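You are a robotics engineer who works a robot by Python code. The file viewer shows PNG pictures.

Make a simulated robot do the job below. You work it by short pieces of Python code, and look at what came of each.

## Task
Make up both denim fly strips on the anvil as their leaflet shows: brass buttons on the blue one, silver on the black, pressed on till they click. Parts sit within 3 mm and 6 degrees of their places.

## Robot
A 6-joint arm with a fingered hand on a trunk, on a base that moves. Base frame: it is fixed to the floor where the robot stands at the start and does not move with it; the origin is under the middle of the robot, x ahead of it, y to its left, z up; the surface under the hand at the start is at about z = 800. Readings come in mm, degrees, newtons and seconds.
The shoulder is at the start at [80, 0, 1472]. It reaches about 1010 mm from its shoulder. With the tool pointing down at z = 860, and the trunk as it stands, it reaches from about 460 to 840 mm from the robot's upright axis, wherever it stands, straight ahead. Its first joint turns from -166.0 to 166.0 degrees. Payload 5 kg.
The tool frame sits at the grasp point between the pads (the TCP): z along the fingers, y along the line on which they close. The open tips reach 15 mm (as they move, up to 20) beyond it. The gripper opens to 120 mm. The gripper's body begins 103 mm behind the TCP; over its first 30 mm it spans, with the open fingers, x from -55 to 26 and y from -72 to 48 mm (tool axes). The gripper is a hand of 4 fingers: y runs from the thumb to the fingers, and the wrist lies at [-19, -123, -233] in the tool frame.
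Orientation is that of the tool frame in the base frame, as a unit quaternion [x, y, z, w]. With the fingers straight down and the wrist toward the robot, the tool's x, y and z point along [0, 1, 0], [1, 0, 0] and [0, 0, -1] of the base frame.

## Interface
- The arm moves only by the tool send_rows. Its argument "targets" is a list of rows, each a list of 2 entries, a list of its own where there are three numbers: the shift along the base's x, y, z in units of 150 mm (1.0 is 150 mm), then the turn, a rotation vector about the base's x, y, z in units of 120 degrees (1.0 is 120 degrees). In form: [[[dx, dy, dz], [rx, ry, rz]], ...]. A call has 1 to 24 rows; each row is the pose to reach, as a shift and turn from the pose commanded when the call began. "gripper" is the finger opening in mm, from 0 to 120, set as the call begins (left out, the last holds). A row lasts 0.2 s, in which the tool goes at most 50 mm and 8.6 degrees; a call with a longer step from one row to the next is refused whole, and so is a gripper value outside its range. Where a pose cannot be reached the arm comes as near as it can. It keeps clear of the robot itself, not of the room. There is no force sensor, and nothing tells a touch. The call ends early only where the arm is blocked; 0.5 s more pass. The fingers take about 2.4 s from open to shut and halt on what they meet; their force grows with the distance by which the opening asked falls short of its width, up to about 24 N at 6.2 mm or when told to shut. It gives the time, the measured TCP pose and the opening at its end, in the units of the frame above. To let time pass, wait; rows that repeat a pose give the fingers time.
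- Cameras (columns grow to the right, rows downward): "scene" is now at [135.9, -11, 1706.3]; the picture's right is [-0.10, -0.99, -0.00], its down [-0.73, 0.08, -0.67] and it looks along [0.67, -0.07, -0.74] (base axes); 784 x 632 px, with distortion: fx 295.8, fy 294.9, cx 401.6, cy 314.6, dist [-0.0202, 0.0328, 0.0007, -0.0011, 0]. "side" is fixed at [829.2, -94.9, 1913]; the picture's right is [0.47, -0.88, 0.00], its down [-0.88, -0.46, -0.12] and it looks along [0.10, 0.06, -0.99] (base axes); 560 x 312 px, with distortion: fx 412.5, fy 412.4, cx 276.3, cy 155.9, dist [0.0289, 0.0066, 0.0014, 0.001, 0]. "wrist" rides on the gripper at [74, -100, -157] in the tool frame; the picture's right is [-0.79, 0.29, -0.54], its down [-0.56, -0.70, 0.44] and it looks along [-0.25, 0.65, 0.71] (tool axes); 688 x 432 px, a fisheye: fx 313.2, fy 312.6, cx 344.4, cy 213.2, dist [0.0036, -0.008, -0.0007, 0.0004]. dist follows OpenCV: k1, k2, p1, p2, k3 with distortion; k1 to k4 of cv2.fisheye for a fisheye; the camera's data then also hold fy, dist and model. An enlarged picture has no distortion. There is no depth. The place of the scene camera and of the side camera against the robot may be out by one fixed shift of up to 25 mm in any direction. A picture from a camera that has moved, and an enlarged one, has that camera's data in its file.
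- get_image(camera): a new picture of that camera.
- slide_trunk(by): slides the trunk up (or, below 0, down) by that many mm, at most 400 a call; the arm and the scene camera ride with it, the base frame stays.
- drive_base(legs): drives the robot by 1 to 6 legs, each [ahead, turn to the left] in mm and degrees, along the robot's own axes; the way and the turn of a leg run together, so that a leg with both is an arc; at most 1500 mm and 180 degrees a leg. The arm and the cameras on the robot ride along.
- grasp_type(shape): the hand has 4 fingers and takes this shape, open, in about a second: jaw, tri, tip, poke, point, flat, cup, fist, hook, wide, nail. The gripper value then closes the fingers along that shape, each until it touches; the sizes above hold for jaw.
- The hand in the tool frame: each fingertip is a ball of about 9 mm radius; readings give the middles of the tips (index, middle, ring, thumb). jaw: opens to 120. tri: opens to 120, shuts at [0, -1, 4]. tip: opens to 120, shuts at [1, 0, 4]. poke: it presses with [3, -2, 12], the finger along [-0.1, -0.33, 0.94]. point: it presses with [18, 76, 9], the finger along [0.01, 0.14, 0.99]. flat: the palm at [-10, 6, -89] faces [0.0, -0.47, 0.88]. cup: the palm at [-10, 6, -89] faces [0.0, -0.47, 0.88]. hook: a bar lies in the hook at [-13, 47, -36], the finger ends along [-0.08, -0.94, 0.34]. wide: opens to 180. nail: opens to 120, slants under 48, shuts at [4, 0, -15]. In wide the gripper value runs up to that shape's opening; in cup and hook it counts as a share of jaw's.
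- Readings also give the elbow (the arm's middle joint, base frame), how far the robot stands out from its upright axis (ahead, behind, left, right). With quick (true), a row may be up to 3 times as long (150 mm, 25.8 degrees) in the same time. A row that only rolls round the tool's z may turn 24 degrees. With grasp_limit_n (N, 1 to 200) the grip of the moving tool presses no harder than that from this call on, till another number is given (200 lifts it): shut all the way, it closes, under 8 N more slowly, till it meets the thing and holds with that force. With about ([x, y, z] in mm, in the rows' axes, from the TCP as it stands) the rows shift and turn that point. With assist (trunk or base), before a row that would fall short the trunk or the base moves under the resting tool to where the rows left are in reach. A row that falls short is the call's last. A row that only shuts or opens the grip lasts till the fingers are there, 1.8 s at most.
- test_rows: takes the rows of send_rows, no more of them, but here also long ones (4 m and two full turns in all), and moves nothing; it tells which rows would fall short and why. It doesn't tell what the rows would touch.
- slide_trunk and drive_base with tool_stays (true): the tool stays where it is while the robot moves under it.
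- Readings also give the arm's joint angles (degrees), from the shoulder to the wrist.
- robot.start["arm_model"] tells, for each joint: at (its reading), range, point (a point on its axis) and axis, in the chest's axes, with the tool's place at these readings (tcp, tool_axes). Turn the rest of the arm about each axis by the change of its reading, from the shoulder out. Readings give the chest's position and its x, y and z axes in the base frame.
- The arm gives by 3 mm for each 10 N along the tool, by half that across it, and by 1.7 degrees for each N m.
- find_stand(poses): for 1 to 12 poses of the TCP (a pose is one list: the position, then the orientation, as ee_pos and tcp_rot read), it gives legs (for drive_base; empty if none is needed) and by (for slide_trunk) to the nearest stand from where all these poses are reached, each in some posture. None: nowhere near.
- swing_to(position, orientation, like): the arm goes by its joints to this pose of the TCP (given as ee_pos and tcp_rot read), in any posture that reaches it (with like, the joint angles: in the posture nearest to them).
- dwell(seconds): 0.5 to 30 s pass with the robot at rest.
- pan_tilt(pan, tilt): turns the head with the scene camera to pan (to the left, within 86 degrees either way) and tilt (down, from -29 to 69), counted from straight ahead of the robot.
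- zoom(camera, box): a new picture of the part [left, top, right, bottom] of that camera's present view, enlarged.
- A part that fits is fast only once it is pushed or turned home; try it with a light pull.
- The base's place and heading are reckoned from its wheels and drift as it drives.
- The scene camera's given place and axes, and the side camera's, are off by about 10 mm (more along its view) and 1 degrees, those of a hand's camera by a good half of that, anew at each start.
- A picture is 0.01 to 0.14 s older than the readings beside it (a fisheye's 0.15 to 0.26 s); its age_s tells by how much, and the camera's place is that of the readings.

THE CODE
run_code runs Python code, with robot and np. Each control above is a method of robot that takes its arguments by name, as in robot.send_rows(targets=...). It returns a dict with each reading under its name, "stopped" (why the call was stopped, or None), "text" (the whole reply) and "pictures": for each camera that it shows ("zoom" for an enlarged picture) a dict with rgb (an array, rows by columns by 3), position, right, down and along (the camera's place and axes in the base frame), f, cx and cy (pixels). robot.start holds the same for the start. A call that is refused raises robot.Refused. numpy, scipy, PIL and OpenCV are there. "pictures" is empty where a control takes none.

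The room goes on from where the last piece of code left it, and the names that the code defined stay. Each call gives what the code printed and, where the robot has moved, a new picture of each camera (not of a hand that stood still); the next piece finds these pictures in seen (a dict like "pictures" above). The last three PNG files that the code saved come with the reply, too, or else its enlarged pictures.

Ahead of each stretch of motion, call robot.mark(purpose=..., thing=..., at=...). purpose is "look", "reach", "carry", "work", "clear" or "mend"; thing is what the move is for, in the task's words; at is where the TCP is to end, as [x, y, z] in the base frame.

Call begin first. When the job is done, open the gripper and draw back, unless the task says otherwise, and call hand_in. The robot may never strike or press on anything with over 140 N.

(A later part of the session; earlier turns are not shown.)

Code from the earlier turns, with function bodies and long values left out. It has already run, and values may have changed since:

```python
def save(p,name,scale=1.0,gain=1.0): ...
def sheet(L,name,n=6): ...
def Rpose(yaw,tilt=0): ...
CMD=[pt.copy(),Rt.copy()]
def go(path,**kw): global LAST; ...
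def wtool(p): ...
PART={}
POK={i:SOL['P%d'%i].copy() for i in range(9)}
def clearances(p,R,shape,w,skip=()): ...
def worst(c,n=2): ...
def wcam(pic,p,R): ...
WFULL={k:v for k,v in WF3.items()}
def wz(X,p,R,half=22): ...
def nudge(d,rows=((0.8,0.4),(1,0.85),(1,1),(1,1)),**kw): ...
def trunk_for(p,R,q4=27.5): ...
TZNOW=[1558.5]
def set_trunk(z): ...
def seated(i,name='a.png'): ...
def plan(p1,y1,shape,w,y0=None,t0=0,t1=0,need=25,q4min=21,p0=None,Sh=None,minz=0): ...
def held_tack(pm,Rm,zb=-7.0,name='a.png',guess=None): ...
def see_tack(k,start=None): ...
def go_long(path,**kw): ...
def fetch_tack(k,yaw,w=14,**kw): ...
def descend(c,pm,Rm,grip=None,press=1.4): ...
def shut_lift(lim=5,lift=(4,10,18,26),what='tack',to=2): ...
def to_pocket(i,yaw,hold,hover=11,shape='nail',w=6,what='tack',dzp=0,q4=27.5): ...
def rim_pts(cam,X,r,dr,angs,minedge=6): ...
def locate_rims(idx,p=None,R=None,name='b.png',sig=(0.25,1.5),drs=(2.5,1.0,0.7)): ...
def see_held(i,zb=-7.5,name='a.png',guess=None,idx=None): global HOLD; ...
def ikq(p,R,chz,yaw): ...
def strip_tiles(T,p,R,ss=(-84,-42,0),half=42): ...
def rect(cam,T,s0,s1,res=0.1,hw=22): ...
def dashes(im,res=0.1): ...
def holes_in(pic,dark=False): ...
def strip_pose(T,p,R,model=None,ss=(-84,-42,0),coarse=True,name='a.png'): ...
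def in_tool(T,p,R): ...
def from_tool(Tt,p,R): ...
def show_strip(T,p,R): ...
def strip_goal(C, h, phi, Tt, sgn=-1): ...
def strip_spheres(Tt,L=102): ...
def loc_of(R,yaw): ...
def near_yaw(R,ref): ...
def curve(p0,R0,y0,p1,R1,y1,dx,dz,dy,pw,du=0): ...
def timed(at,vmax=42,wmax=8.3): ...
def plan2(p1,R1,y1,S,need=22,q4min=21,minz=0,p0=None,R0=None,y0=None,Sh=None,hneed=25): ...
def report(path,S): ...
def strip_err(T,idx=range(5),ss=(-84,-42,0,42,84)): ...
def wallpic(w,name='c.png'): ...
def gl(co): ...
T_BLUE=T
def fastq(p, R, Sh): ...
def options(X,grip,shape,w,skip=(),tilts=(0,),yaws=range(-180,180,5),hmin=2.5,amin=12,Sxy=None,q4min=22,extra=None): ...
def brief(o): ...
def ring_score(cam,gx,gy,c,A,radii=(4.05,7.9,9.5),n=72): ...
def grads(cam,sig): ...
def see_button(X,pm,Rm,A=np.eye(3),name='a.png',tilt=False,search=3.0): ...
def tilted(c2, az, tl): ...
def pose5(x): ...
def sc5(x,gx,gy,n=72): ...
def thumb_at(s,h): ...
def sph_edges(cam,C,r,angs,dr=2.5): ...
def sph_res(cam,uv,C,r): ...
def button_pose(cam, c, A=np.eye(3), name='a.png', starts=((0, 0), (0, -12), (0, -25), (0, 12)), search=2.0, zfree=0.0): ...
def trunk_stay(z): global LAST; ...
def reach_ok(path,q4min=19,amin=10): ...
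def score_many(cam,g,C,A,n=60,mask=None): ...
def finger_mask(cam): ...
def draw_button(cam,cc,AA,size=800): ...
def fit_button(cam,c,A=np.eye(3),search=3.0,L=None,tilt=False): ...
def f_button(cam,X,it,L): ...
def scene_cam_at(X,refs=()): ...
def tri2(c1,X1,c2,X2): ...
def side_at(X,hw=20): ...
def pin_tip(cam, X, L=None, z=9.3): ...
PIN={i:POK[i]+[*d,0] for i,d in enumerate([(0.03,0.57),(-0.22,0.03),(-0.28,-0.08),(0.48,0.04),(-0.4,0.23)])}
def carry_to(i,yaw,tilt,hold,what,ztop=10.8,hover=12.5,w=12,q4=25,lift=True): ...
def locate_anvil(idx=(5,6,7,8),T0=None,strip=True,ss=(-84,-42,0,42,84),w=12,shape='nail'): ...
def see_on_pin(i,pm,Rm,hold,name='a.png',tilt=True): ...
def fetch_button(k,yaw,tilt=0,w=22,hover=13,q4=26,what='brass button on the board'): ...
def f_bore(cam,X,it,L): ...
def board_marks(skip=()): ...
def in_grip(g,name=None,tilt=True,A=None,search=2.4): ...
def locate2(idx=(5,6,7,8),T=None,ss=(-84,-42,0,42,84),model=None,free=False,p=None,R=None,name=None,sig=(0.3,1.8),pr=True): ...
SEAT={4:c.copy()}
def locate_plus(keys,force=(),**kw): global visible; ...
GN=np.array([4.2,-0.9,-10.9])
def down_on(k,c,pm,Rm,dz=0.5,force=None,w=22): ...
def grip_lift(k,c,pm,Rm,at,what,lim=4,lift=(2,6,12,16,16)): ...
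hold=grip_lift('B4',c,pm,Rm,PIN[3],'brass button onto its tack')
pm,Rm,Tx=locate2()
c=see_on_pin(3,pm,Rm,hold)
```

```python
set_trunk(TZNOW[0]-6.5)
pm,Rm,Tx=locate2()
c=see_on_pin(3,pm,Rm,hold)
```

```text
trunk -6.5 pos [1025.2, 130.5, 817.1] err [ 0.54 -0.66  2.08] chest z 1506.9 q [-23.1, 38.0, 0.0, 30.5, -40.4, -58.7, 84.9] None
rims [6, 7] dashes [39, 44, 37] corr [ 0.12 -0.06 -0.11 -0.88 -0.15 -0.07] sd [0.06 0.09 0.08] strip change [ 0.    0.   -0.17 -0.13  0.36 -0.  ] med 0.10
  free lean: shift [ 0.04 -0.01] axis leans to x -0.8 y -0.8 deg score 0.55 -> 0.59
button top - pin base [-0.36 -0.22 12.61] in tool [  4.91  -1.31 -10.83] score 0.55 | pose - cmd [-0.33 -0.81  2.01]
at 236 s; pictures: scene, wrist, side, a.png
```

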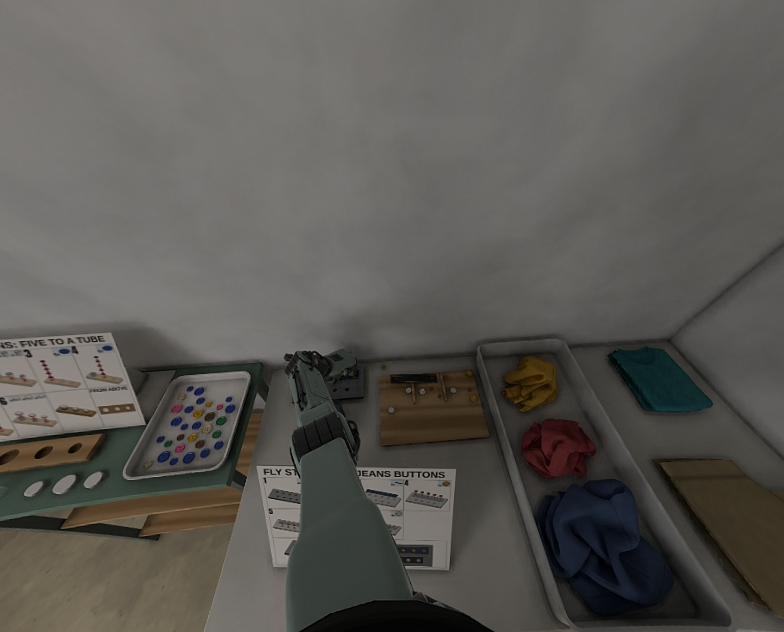

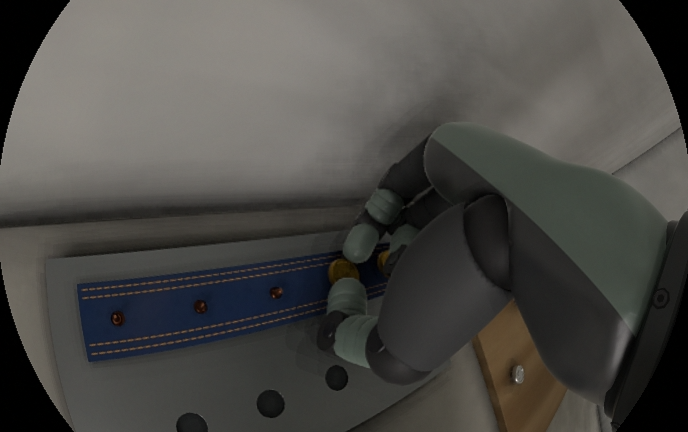

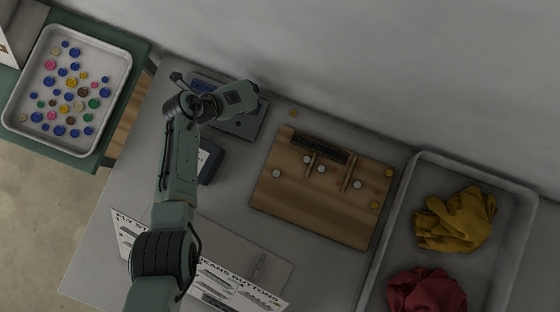

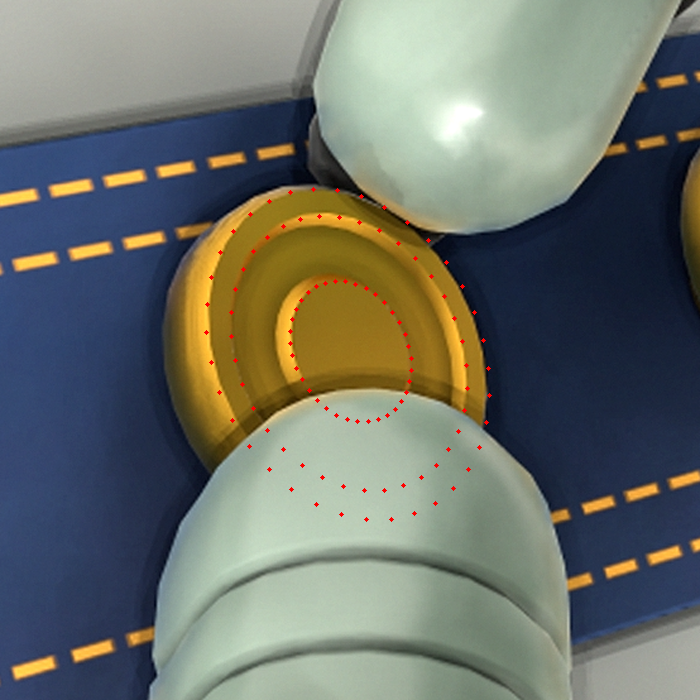

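```python
def press(i,dz=-9.5,dxy=(-0.9,0.2),lim=12,what='brass button'):
    robot.mark(purpose='work',thing='press the %s till it clicks'%what,at=(CMD[0]+[0,0,-1]).tolist())
    path=[(CMD[0]+np.array([*dxy,dz])*s,CMD[1]) for s in (0.15,0.4,0.7,0.92,1,1)];assert reach_ok(path,q4min=16.5)
    go(path,gripper=0,grasp_limit_n=lim)
PRE=(CMD[0].copy(),pm-CMD[0],c.copy())
press(3)
pm,Rm,Tx=locate2()
c=see_on_pin(3,pm,Rm,hold)
```

```text
reach: arm 39 q4 22..28 True
t 237.0 pos [1025.9  131.6  815.7] err [ 2.14  0.24 10.18] rot err [ 0.06 -0.61 -0.23] width 13.6 stopped None chest z 1507.3 q [-23.2, 39.6, 0.0, 26.7, -41.5, -56.8, 87.0]
  tips [5.6, 13.8, -15.4] [3.2, -18.9, -16.4]
rims [6, 7] dashes [39, 44, 37] corr [-0.01  0.07  0.16 -0.61 -0.38 -0.5 ] sd [0.06 0.1  0.08] strip change [ 0.   -0.    0.   -0.31 -0.02  0.  ] med 0.11
  free lean: shift [-0.02 -0.06] axis leans to x 1.0 y 0.7 deg score 0.59 -> 0.59
button top - pin base [ 0.8   0.24 10.8 ] in tool [  4.73  -0.87 -10.82] score 0.59 | pose - cmd [ 1.53 -0.14  9.68]
at 237 s; pictures: scene, wrist, side, a.png
```

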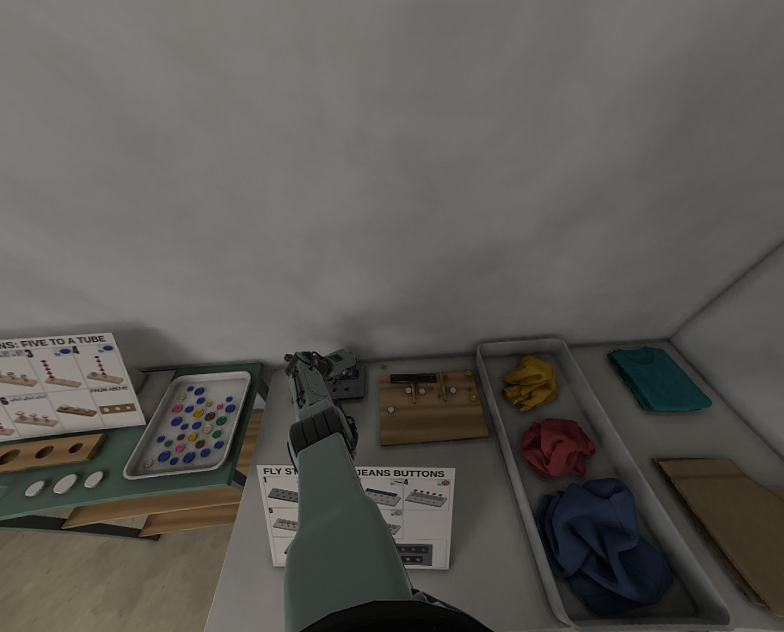

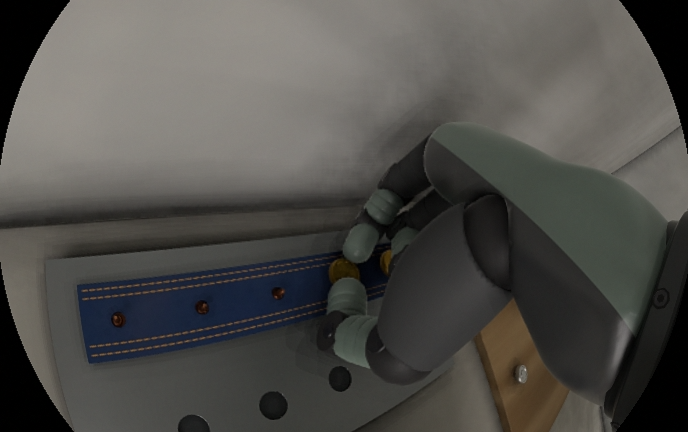

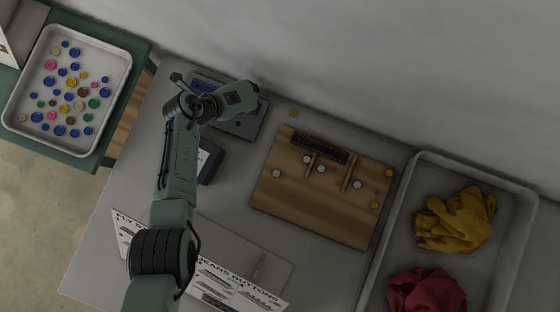

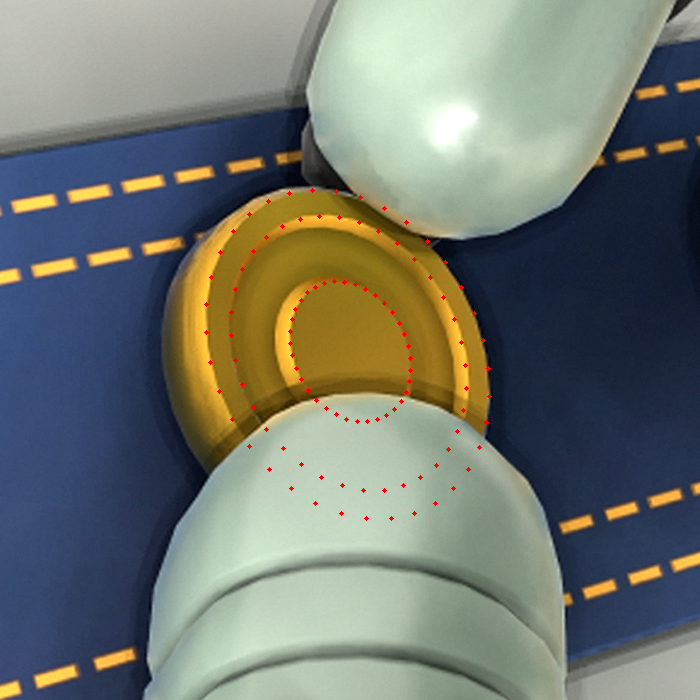

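```python
def lifts(Tx,T0=None,ss=(-84,-42,0,42,84)):
    T0=T_BLUE if T0 is None else T0
    return [round(float((Tx[0]+Tx[1]@[0,s,0])[2]-T0[0][2]),2) for s in ss]
def pull(i,up=0.3,dxy=(0,0),lim=6,what='brass button'):
    d=PRE[0]+[*dxy,up]-CMD[0]
    robot.mark(purpose='work',thing='light pull on the '+what,at=(CMD[0]+d).tolist())
    nudge(d,rows=((0.3,0.3),(0.65,0.65),(0.9,0.9),(1,1),(1,1)),gripper=0,grasp_limit_n=lim)
pull(3)
pm,Rm,Tx=locate2(free=True,name='b.png')
c=see_on_pin(3,pm,Rm,hold);print(lifts(Tx))
```

```text
t 238.3 pos [1024.6  131.3  817.5] err [-0.06  0.14  2.18] rot err [-0.05 -0.15 -0.08] width 12.1 stopped None chest z 1506.1 q [-23.2, 37.8, 0.0, 30.8, -40.3, -58.9, 84.8]
  tips [5.2, 14.1, -15.1] [3.2, -18.9, -16.4]
rims [6, 7] dashes [39, 44, 37] corr [ 0.01 -0.06  0.08 -0.86 -0.48 -1.06] sd [0.06 0.13 0.34] strip change [ 0.03  0.02 -0.06  0.05  0.01  0.32] med 0.09
  free lean: shift [ 0.02 -0.  ] axis leans to x -0.1 y -0.2 deg score 0.56 -> 0.58
button top - pin base [-1.16  0.33 12.02] in tool [  4.85  -1.52 -10.83] score 0.56 | pose - cmd [-0.92 -0.34  1.11]
[0.15, 0.23, 0.32, 0.41, 0.5]
at 238 s; pictures: scene, wrist, side, b.png, a.png
```

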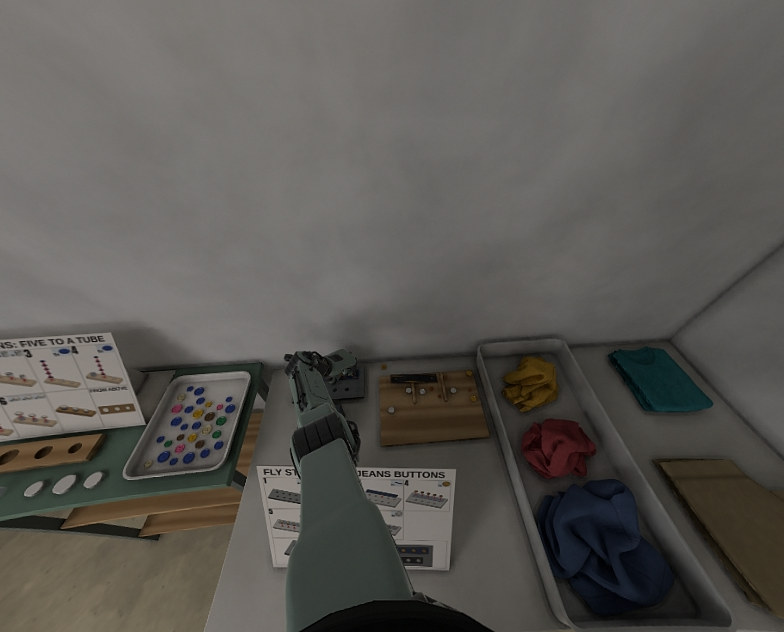

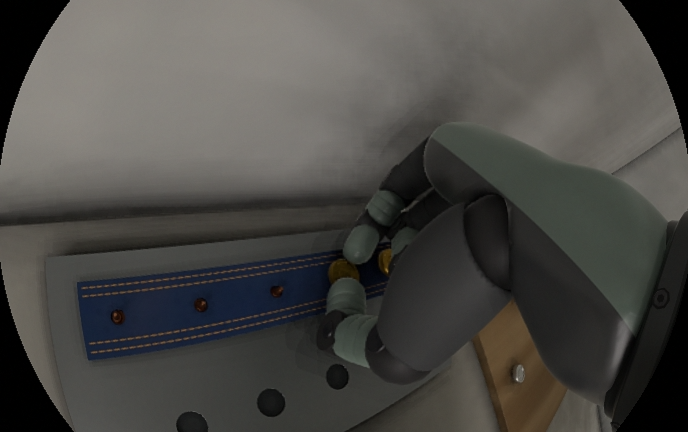

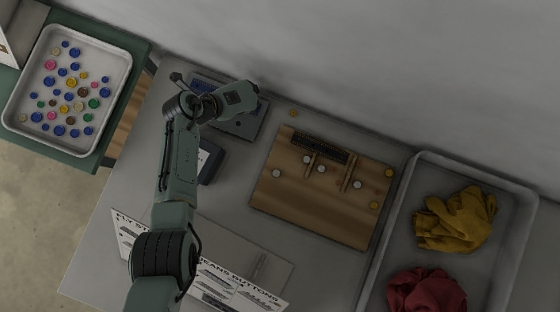

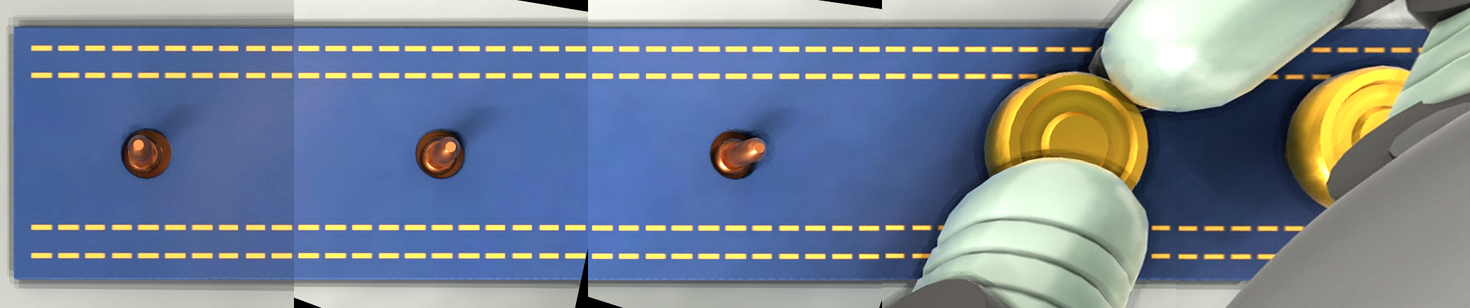

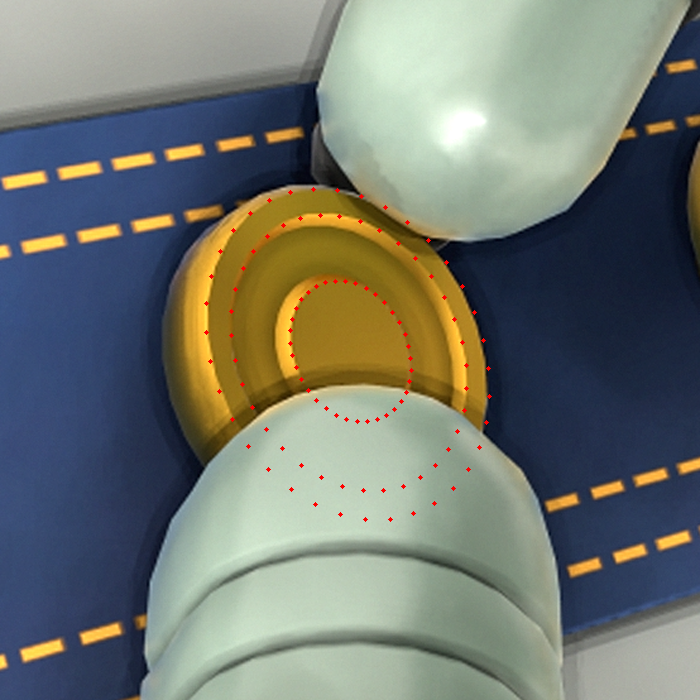

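```python
nudge([0.4,-0.2,1.2],rows=((0.6,0.6),(1,1),(1,1),(1,1)))
pm,Rm,Tx=locate2(free=True,name='b.png')
c=see_on_pin(3,pm,Rm,hold);print(lifts(Tx))
```

```text
t 239.2 pos [1025.1  130.3  817. ] err [ 0.04 -0.66  0.48] rot err [ 0.   -0.26 -0.23] width 12.0 stopped None chest z 1506.2 q [-23.1, 37.9, 0.0, 30.9, -40.3, -58.9, 84.6]
  tips [5.2, 14.1, -15.1] [3.2, -18.9, -16.4]
rims [6, 7] dashes [39, 43, 37] corr [-0.07 -0.02  0.22 -0.23 -0.43  0.7 ] sd [0.06 0.13 0.34] strip change [-0.5  -0.4  -0.23 -0.9   1.11  1.67] med 0.10
  free lean: shift [-0.04  0.02] axis leans to x -0.1 y -0.5 deg score 0.57 -> 0.57
button top - pin base [-0.11 -0.63 13.28] in tool [  4.8   -1.57 -10.83] score 0.57 | pose - cmd [-0.19 -1.1   1.17]
[2.28, 1.98, 1.67, 1.37, 1.07]
at 239 s; pictures: scene, wrist, side, b.png, a.png
```

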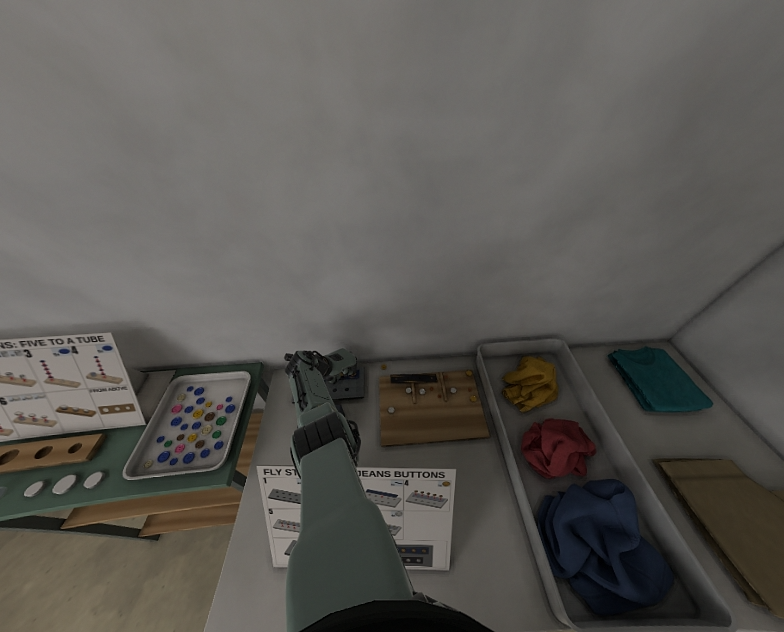

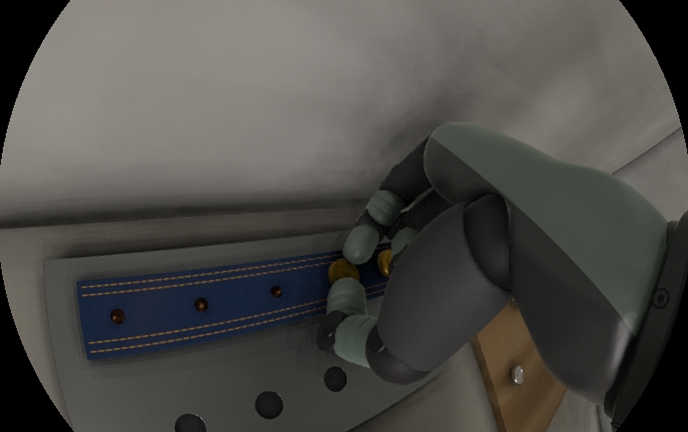

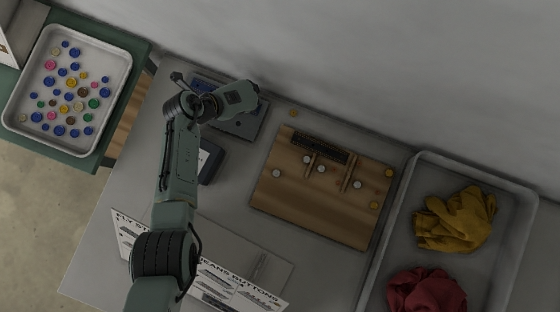

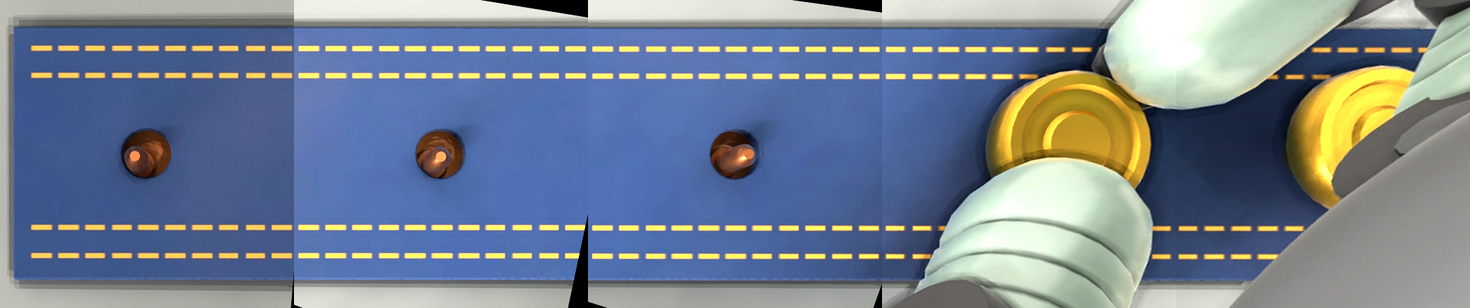

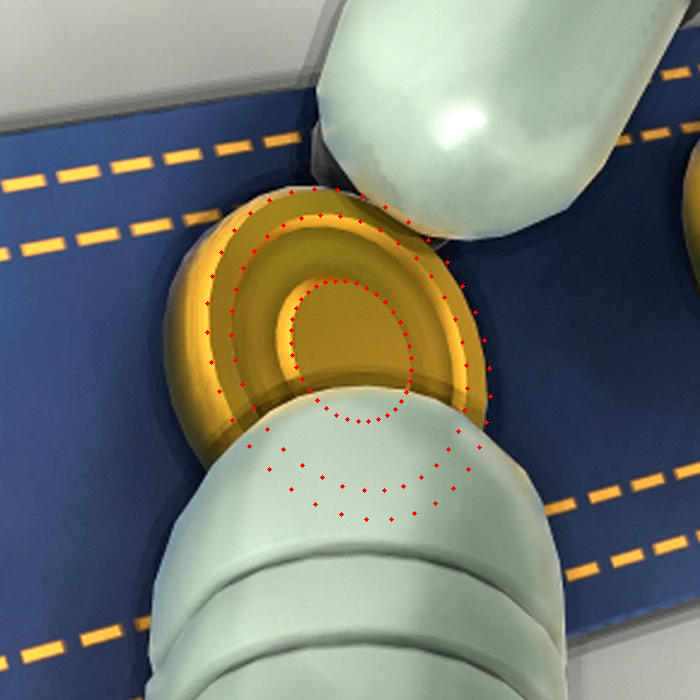

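```python
def setdown(d,what='brass button on the blue strip',T0=None,rise=12,w=22,**kw):
    nudge(d,rows=((1,0.5),(1,1),(1,1),(1,1)))
    p_,R_,Tx=locate2(free=True,T=T0,**kw);l=lifts(Tx,T0);print('lifts',l)
    if max(l[1:4])>0.8: print('NOT FLAT');return False
    robot.mark(purpose='clear',thing=what,at=(p_+[0,0,rise]).tolist())
    go([(CMD[0]+[0,0,z],CMD[1]) for z in (0.3,0.5,1.5,6,rise,rise)],gripper=w);return True
if setdown([-0.3,0.4,-2.3]):
    pm,Rm,Tx=locate2(free=True,name='b.png');print(lifts(Tx))
    pm,Rm,Tx=locate2()
    SEAT[3]=see_button(PIN[3]+[0,0,11.2],pm,Rm,tilt=True)
```

```text
t 240.1 pos [1024.8  133.3  816.9] err [0.04 1.94 2.68] rot err [ 0.   -0.26 -0.23] width 12.1 stopped None chest z 1506.2 q [-23.1, 38.5, 0.0, 29.4, -40.6, -58.2, 85.4]
  tips [5.2, 14.1, -15.1] [3.2, -18.9, -16.4]
rims [6, 7] dashes [39, 44, 37] corr [-0.02 -0.04  0.17  0.1  -2.31 -0.63] sd [0.06 0.13 0.34] strip change [-0.08 -0.   -0.04 -0.79  0.18  0.35] med 0.10
lifts [0.34, 0.35, 0.35, 0.35, 0.36]
t 242.4 pos [1025.8  131.1  829. ] err [ 1.04 -0.26  2.78] rot err [ 0.   -0.26 -0.23] width 22.9 stopped None chest z 1506.2 q [-23.1, 36.1, 0.0, 36.3, -38.9, -61.7, 82.0]
  tips [4.5, 21.4, -15.9] [2.2, -20.9, -16.6]
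rims [6, 7] dashes [39, 44, 37] corr [-0.01 -0.04  0.2  -1.31 -0.37 -1.18] sd [0.09 0.12 0.35] strip change [ 0.   -0.01 -0.01 -0.77  0.15  0.26] med 0.10
[0.13, 0.19, 0.26, 0.33, 0.4]
rims [6, 7] dashes [39, 44, 37] corr [-0.05  0.03  0.21 -1.31 -0.42 -1.38] sd [0.07 0.1  0.09] strip change [ 0.   -0.    0.01 -0.74  0.21  0.  ] med 0.10
  free lean: shift [-0.01 -0.01] axis leans to x -0.4 y -0.1 deg score 0.69 -> 0.68
button - expected [0.06 0.22 0.  ] in tool [ 5.12 -1.19  1.17] score 0.69
at 242 s; pictures: scene, wrist, side, b.png, a.png
```

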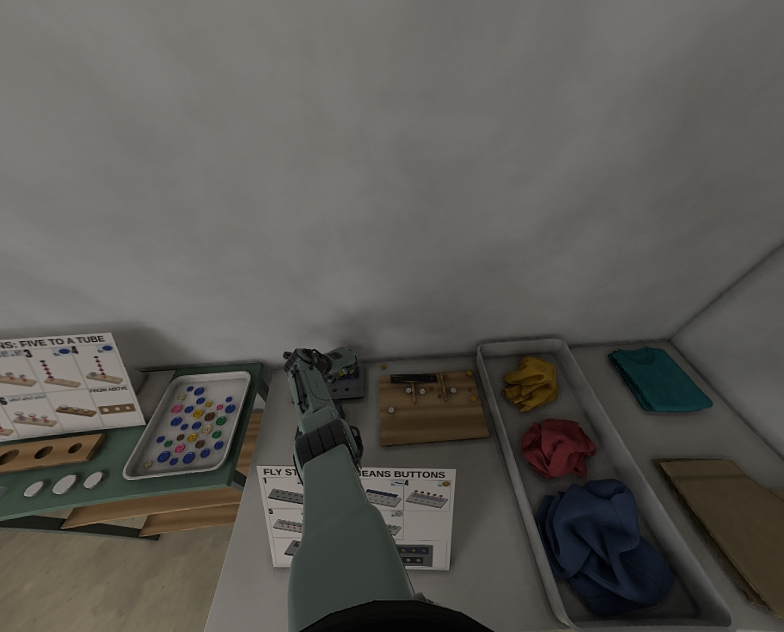

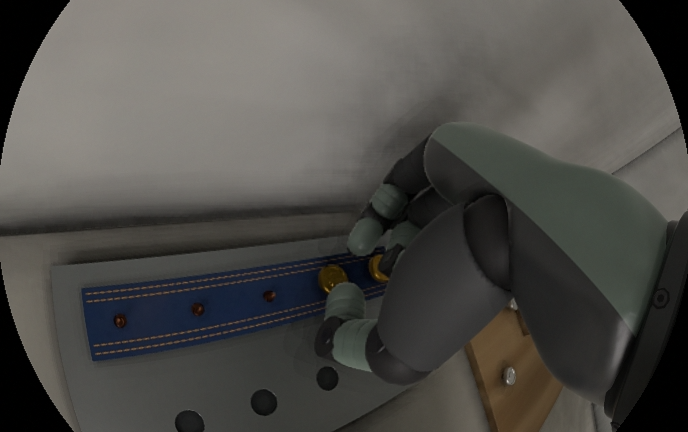

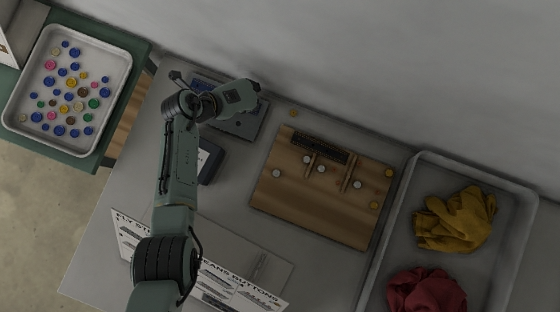

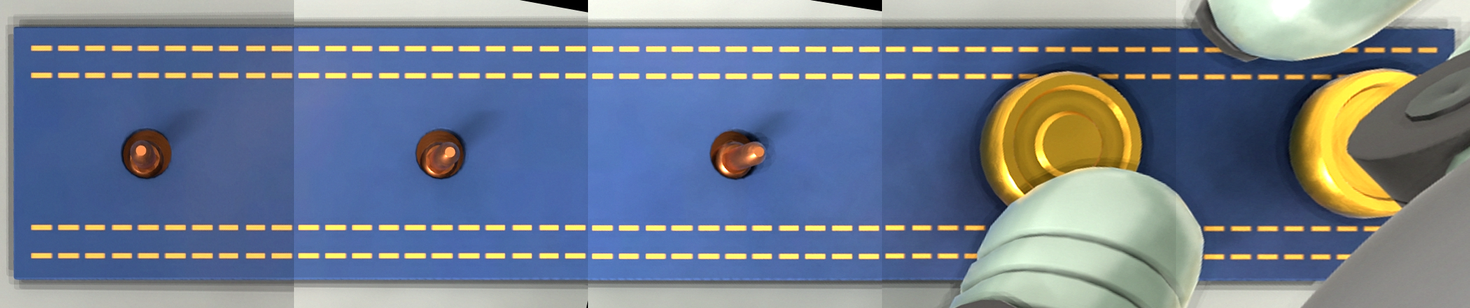

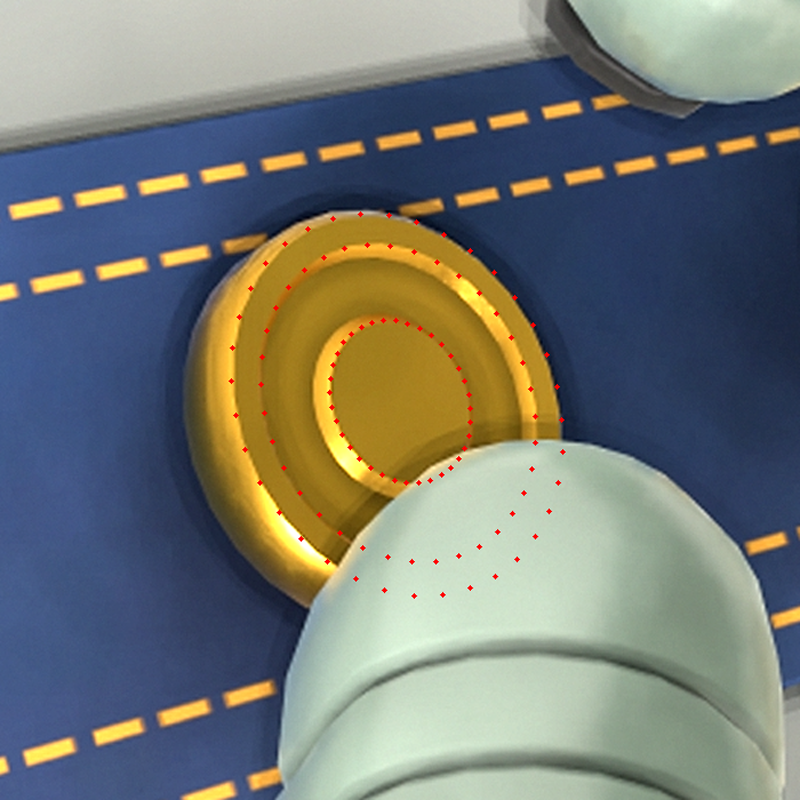

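```python
T_BLUE0=T_BLUE;T_BLUE=(Tx[0].copy(),Tx[1].copy())
L=[]
for i in (0,1,2):
    cc,s=pin_tip(wcam(wz(PIN[i]+[0,0,9],pm,Rm,20),pm,Rm),PIN[i],L);print(i,cc-PIN[i],cc-POK[i],round(s,2))
    if s>0.5: PIN[i]=cc
sheet(L,'a.png',3)
for t in (0,4,8):
    for y in (-154,-151,-148,-145):
        R=Rpose(y,t);f=PART['B3']+[0,0,9]-R@GN;print(t,y,worst(clearances(f,R,'nail',22,skip=('B3',)),3),round(trunk_for(f,R,26)))
```

```text
0 [-0.04 -0.52  0.  ] [-0.01  0.05  0.  ] 1.0
1 [ 0.   -0.24  0.  ] [-0.22 -0.21  0.  ] 0.98
2 [ 0.24 -0.24  0.  ] [-0.04 -0.32  0.  ] 0.9
0 -154 T5 3 tub 11 S3 20 1403
0 -151 T5 4 tub 8 S3 18 1412
0 -148 T5 5 tub 5 S3 17 1421
0 -145 tub 3 T5 6 S3 15 1430
4 -154 T5 3 tub 13 S3 19 1417
4 -151 T5 4 tub 10 S3 17 1427
4 -148 T5 6 tub 7 S3 15 1436
4 -145 tub 5 T5 7 S3 14 1445
8 -154 T5 4 tub 15 S3 18 1429
8 -151 T5 5 tub 12 S3 16 1439
8 -148 T5 6 tub 10 S3 14 1448
8 -145 tub 7 T5 7 S3 13 1458
at 242 s; pictures: a.png
```

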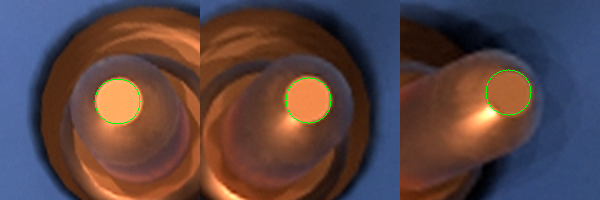

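```python
fetch_button('B3',-151,0)
pm,Rm=locate_plus(None,force=('B3',),shape='nail',w=22,nmax=12)
c=see_button(PART['B3']+[0,0,9],pm,Rm);print(pm-CMD[0])
```

```text
trunk 51.5 pos [1024.2, 131.3, 878.6] err [-0.56 -0.06  0.88] chest z 1559.2 q [-23.1, 36.2, 0.0, 36.0, -39.0, -61.6, 82.2] None
final T5 4 tub 8 S3 18 arm (array(56.46), np.float64(26.75933542555747)) at hover (array(44.55), np.float64(32.966771975931174)) drop 146.3648373799524
plan (dx,dz,dyaw,pw) (0, 15, 0, 1) short by 0 arm 64 hand 18 q4 33 q6 109
(16, 63.2, [14, 27, 42, 41, 34, 27, 22, 18, 16, 17, 20, 25, 32, 40, 39, 39], 90) (0, 'wall', 14.1)
reach: arm 63 q4 33..56 True
t 247.3 pos [ 949.  -319.2  971.4] err [ 0.38 -0.78  2.54] rot err [-0.2   0.12 -0.44] width 22.9 stopped None chest z 1559.1 q [19.3, 46.5, 0.0, 32.7, -24.1, -107.7, 138.6]
  tips [4.5, 21.4, -15.9] [2.2, -20.9, -16.6]
trunk -146.4 pos [949.6, -318.5, 825.0] err [ 0.98 -0.08  2.54] chest z 1411.6 q [19.3, 46.4, 0.0, 32.9, -24.2, -107.8, 138.5] None
locate n 4 of 4 corr [-0.43  0.09  0.12 -0.78 -0.16  0.03] sd [0.18 0.12 0.34] rms 1.16
button - expected [ 0.08 -0.28  0.  ] in tool [ 4.13 -0.83  4.67] score 0.50
[ 0.21 -0.24  2.57]
at 250 s; pictures: scene, wrist, side, b.png, a.png
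```

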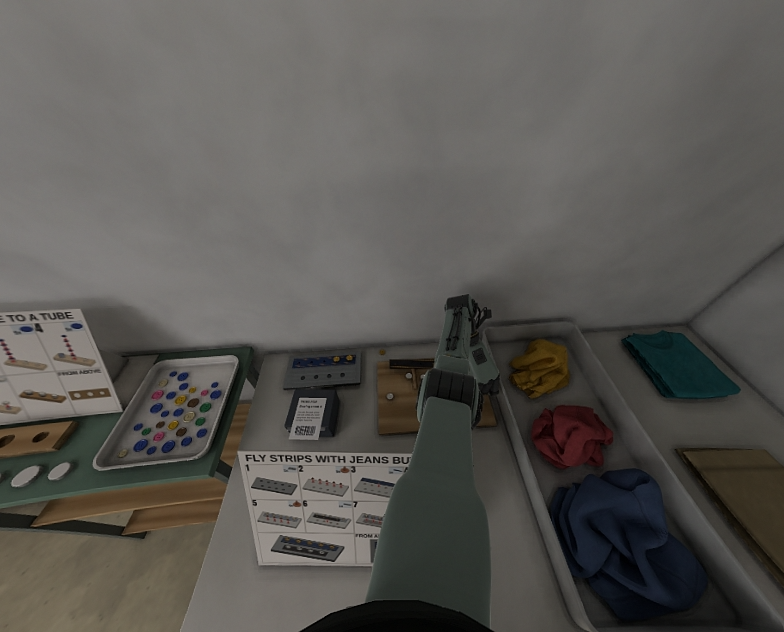

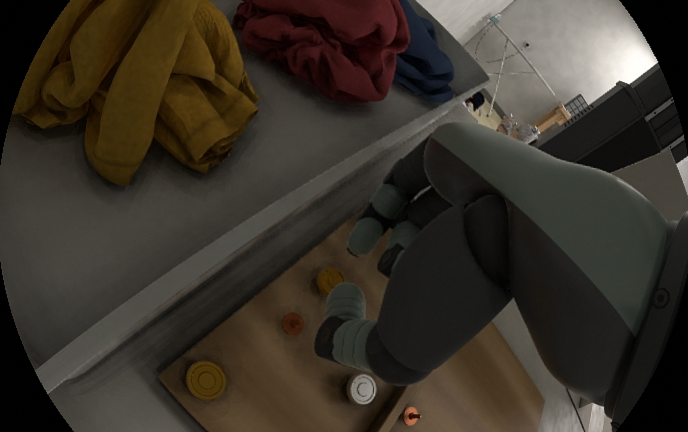

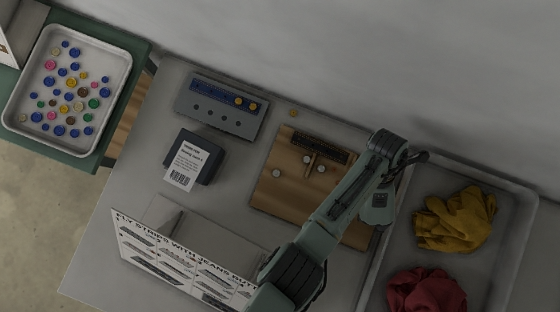

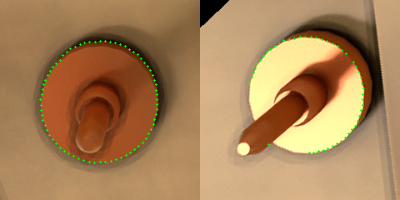

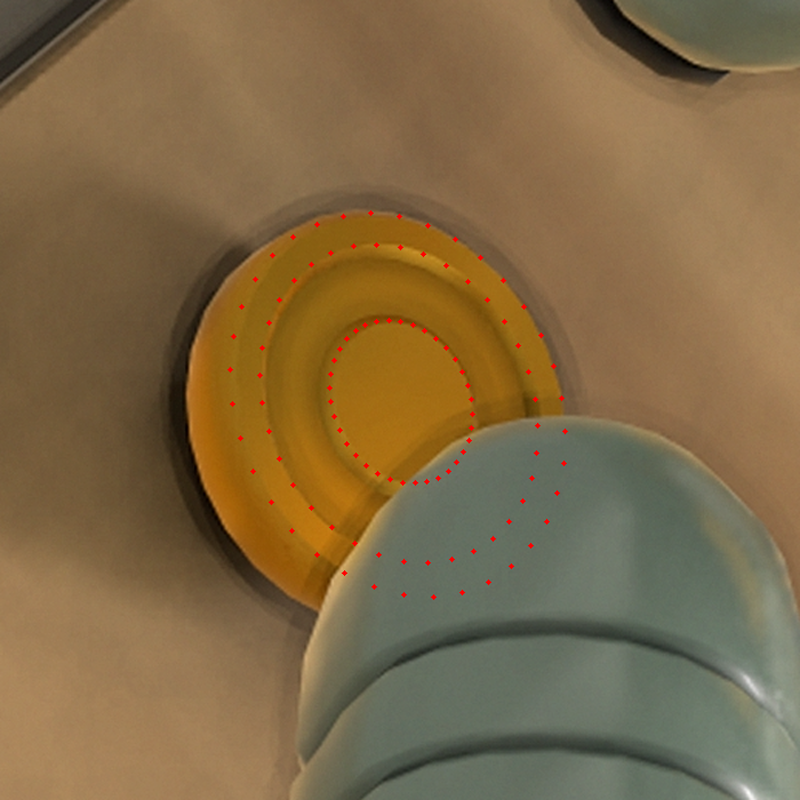

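```python
pm,Rm=locate_plus(['T5','B2'],force=('B3','S3'),shape='nail',w=22,nmax=12)
c=see_button(PART['B3']+[0,0,9],pm,Rm);print(pm-CMD[0])
g=(c-pm)@Rm;assert abs(g[0]-4.2)<2.5 and abs(g[1]+0.9)<2.5 and 3<g[2]<6.5
down_on('B3',c,pm,Rm)
pm,Rm=locate_plus(['T5','B2'],force=('B3','S3'),shape='nail',w=22,nmax=12)
c=see_button(PART['B3']+[0,0,9],pm,Rm);print(pm-CMD[0])
```

```text
locate n 4 of 4 corr [ 0.33 -0.04  0.11 -0.58 -0.17  0.45] sd [0.14 0.12 0.31] rms 0.39
button - expected [0.08 0.11 0.  ] in tool [ 3.72 -0.81  5.05] score 0.50
[ 0.41 -0.25  2.98]
reach: arm 50 q4 25..30 True
t 250.8 pos [ 949.9 -318.   809.4] err [1.61 0.06 2.38] rot err [-0.35  0.08 -0.34] width 22.9 stopped None chest z 1411.5 q [19.2, 48.8, 0.0, 25.2, -23.6, -103.0, 140.8]
  tips [4.5, 21.4, -15.9] [2.2, -20.9, -16.6]
locate n 4 of 4 corr [ 0.3  -0.03  0.07 -1.04  0.32  1.17] sd [0.17 0.12 0.27] rms 0.28
button - expected [-0.06 -0.04  0.  ] in tool [ 4.74 -0.26 -9.83] score 0.75
[0.57 0.38 3.55]
at 251 s; pictures: scene, wrist, side, b.png, a.png
```

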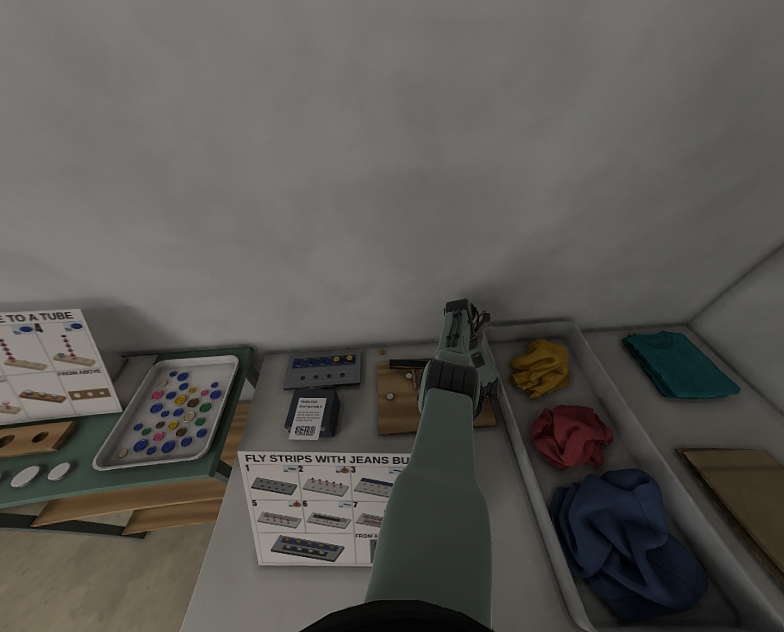

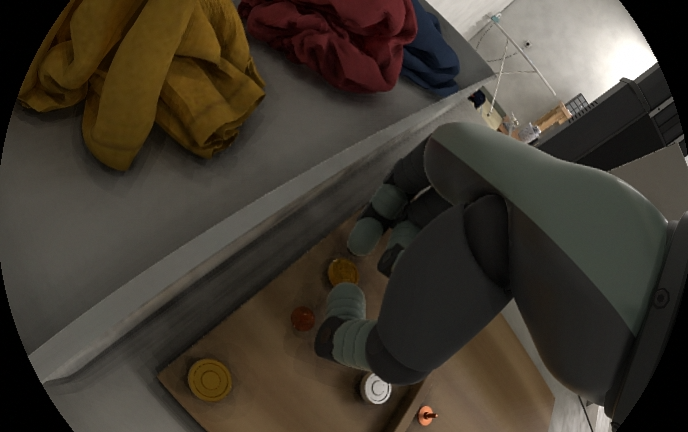

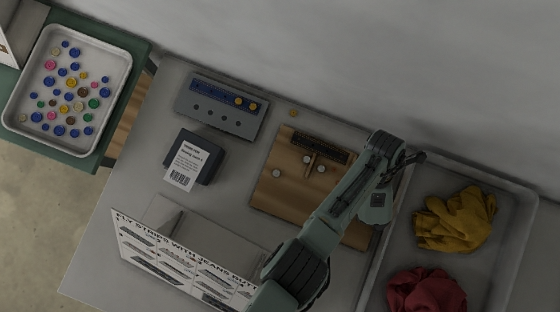

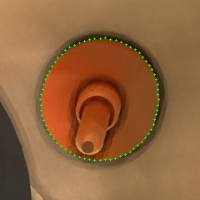

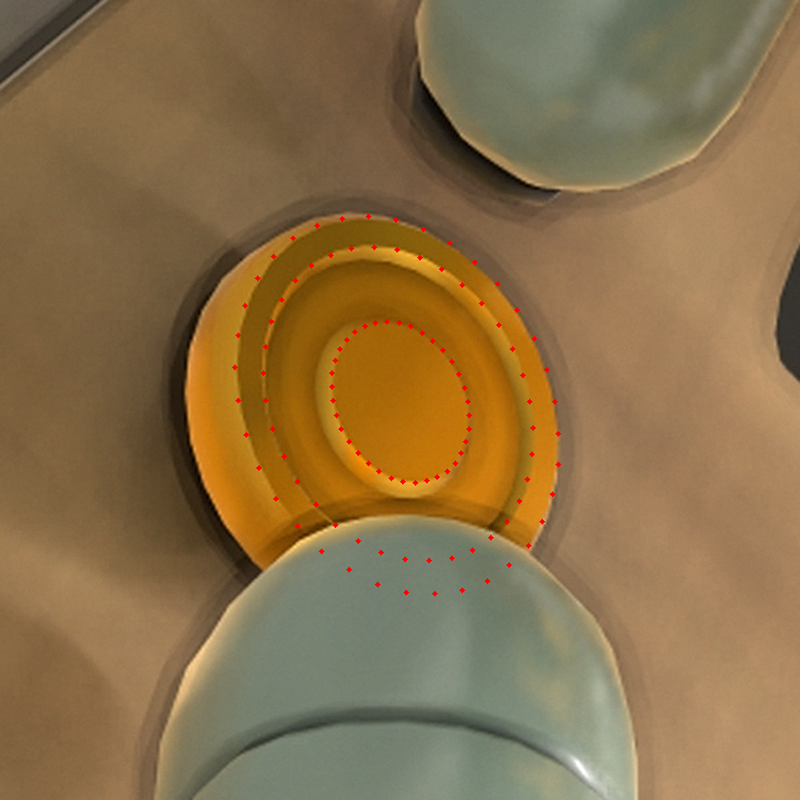

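```python
d=(c-Rm@GN)-pm;print(d)
nudge(d*[0.6,0.6,1],rows=((1,1),(1,1),(1,1)))
pm,Rm=locate_plus(['T5','B2'],force=('B3','S3'),shape='nail',w=22,nmax=12)
c=see_button(PART['B3']+[0,0,9],pm,Rm);print(pm-CMD[0])
g=(c-pm)@Rm
if abs(g[0]-4.2)<1.0 and abs(g[1]+0.9)<1.5 and -11.6<g[2]<-10.4:
    hold=grip_lift('B3',c,pm,Rm,PIN[2],'brass button onto its tack')
```

```text
[-0.3  -0.78 -1.07]
t 251.5 pos [ 948.1 -317.8  809.2] err [-0.01  0.73  3.25] rot err [-0.35  0.08 -0.34] width 22.9 stopped None chest z 1411.5 q [19.2, 49.1, 0.0, 24.5, -23.5, -102.6, 140.9]
  tips [4.5, 21.4, -15.9] [2.2, -20.9, -16.6]
locate n 4 of 4 corr [ 0.31 -0.04  0.1   0.49 -0.03 -0.8 ] sd [0.18 0.13 0.27] rms 0.28
button - expected [-0.1  -0.05  0.  ] in tool [  4.72  -0.54 -12.  ] score 0.77
[0.48 0.69 2.45]
at 252 s; pictures: scene, wrist, side, b.png, a.png
```

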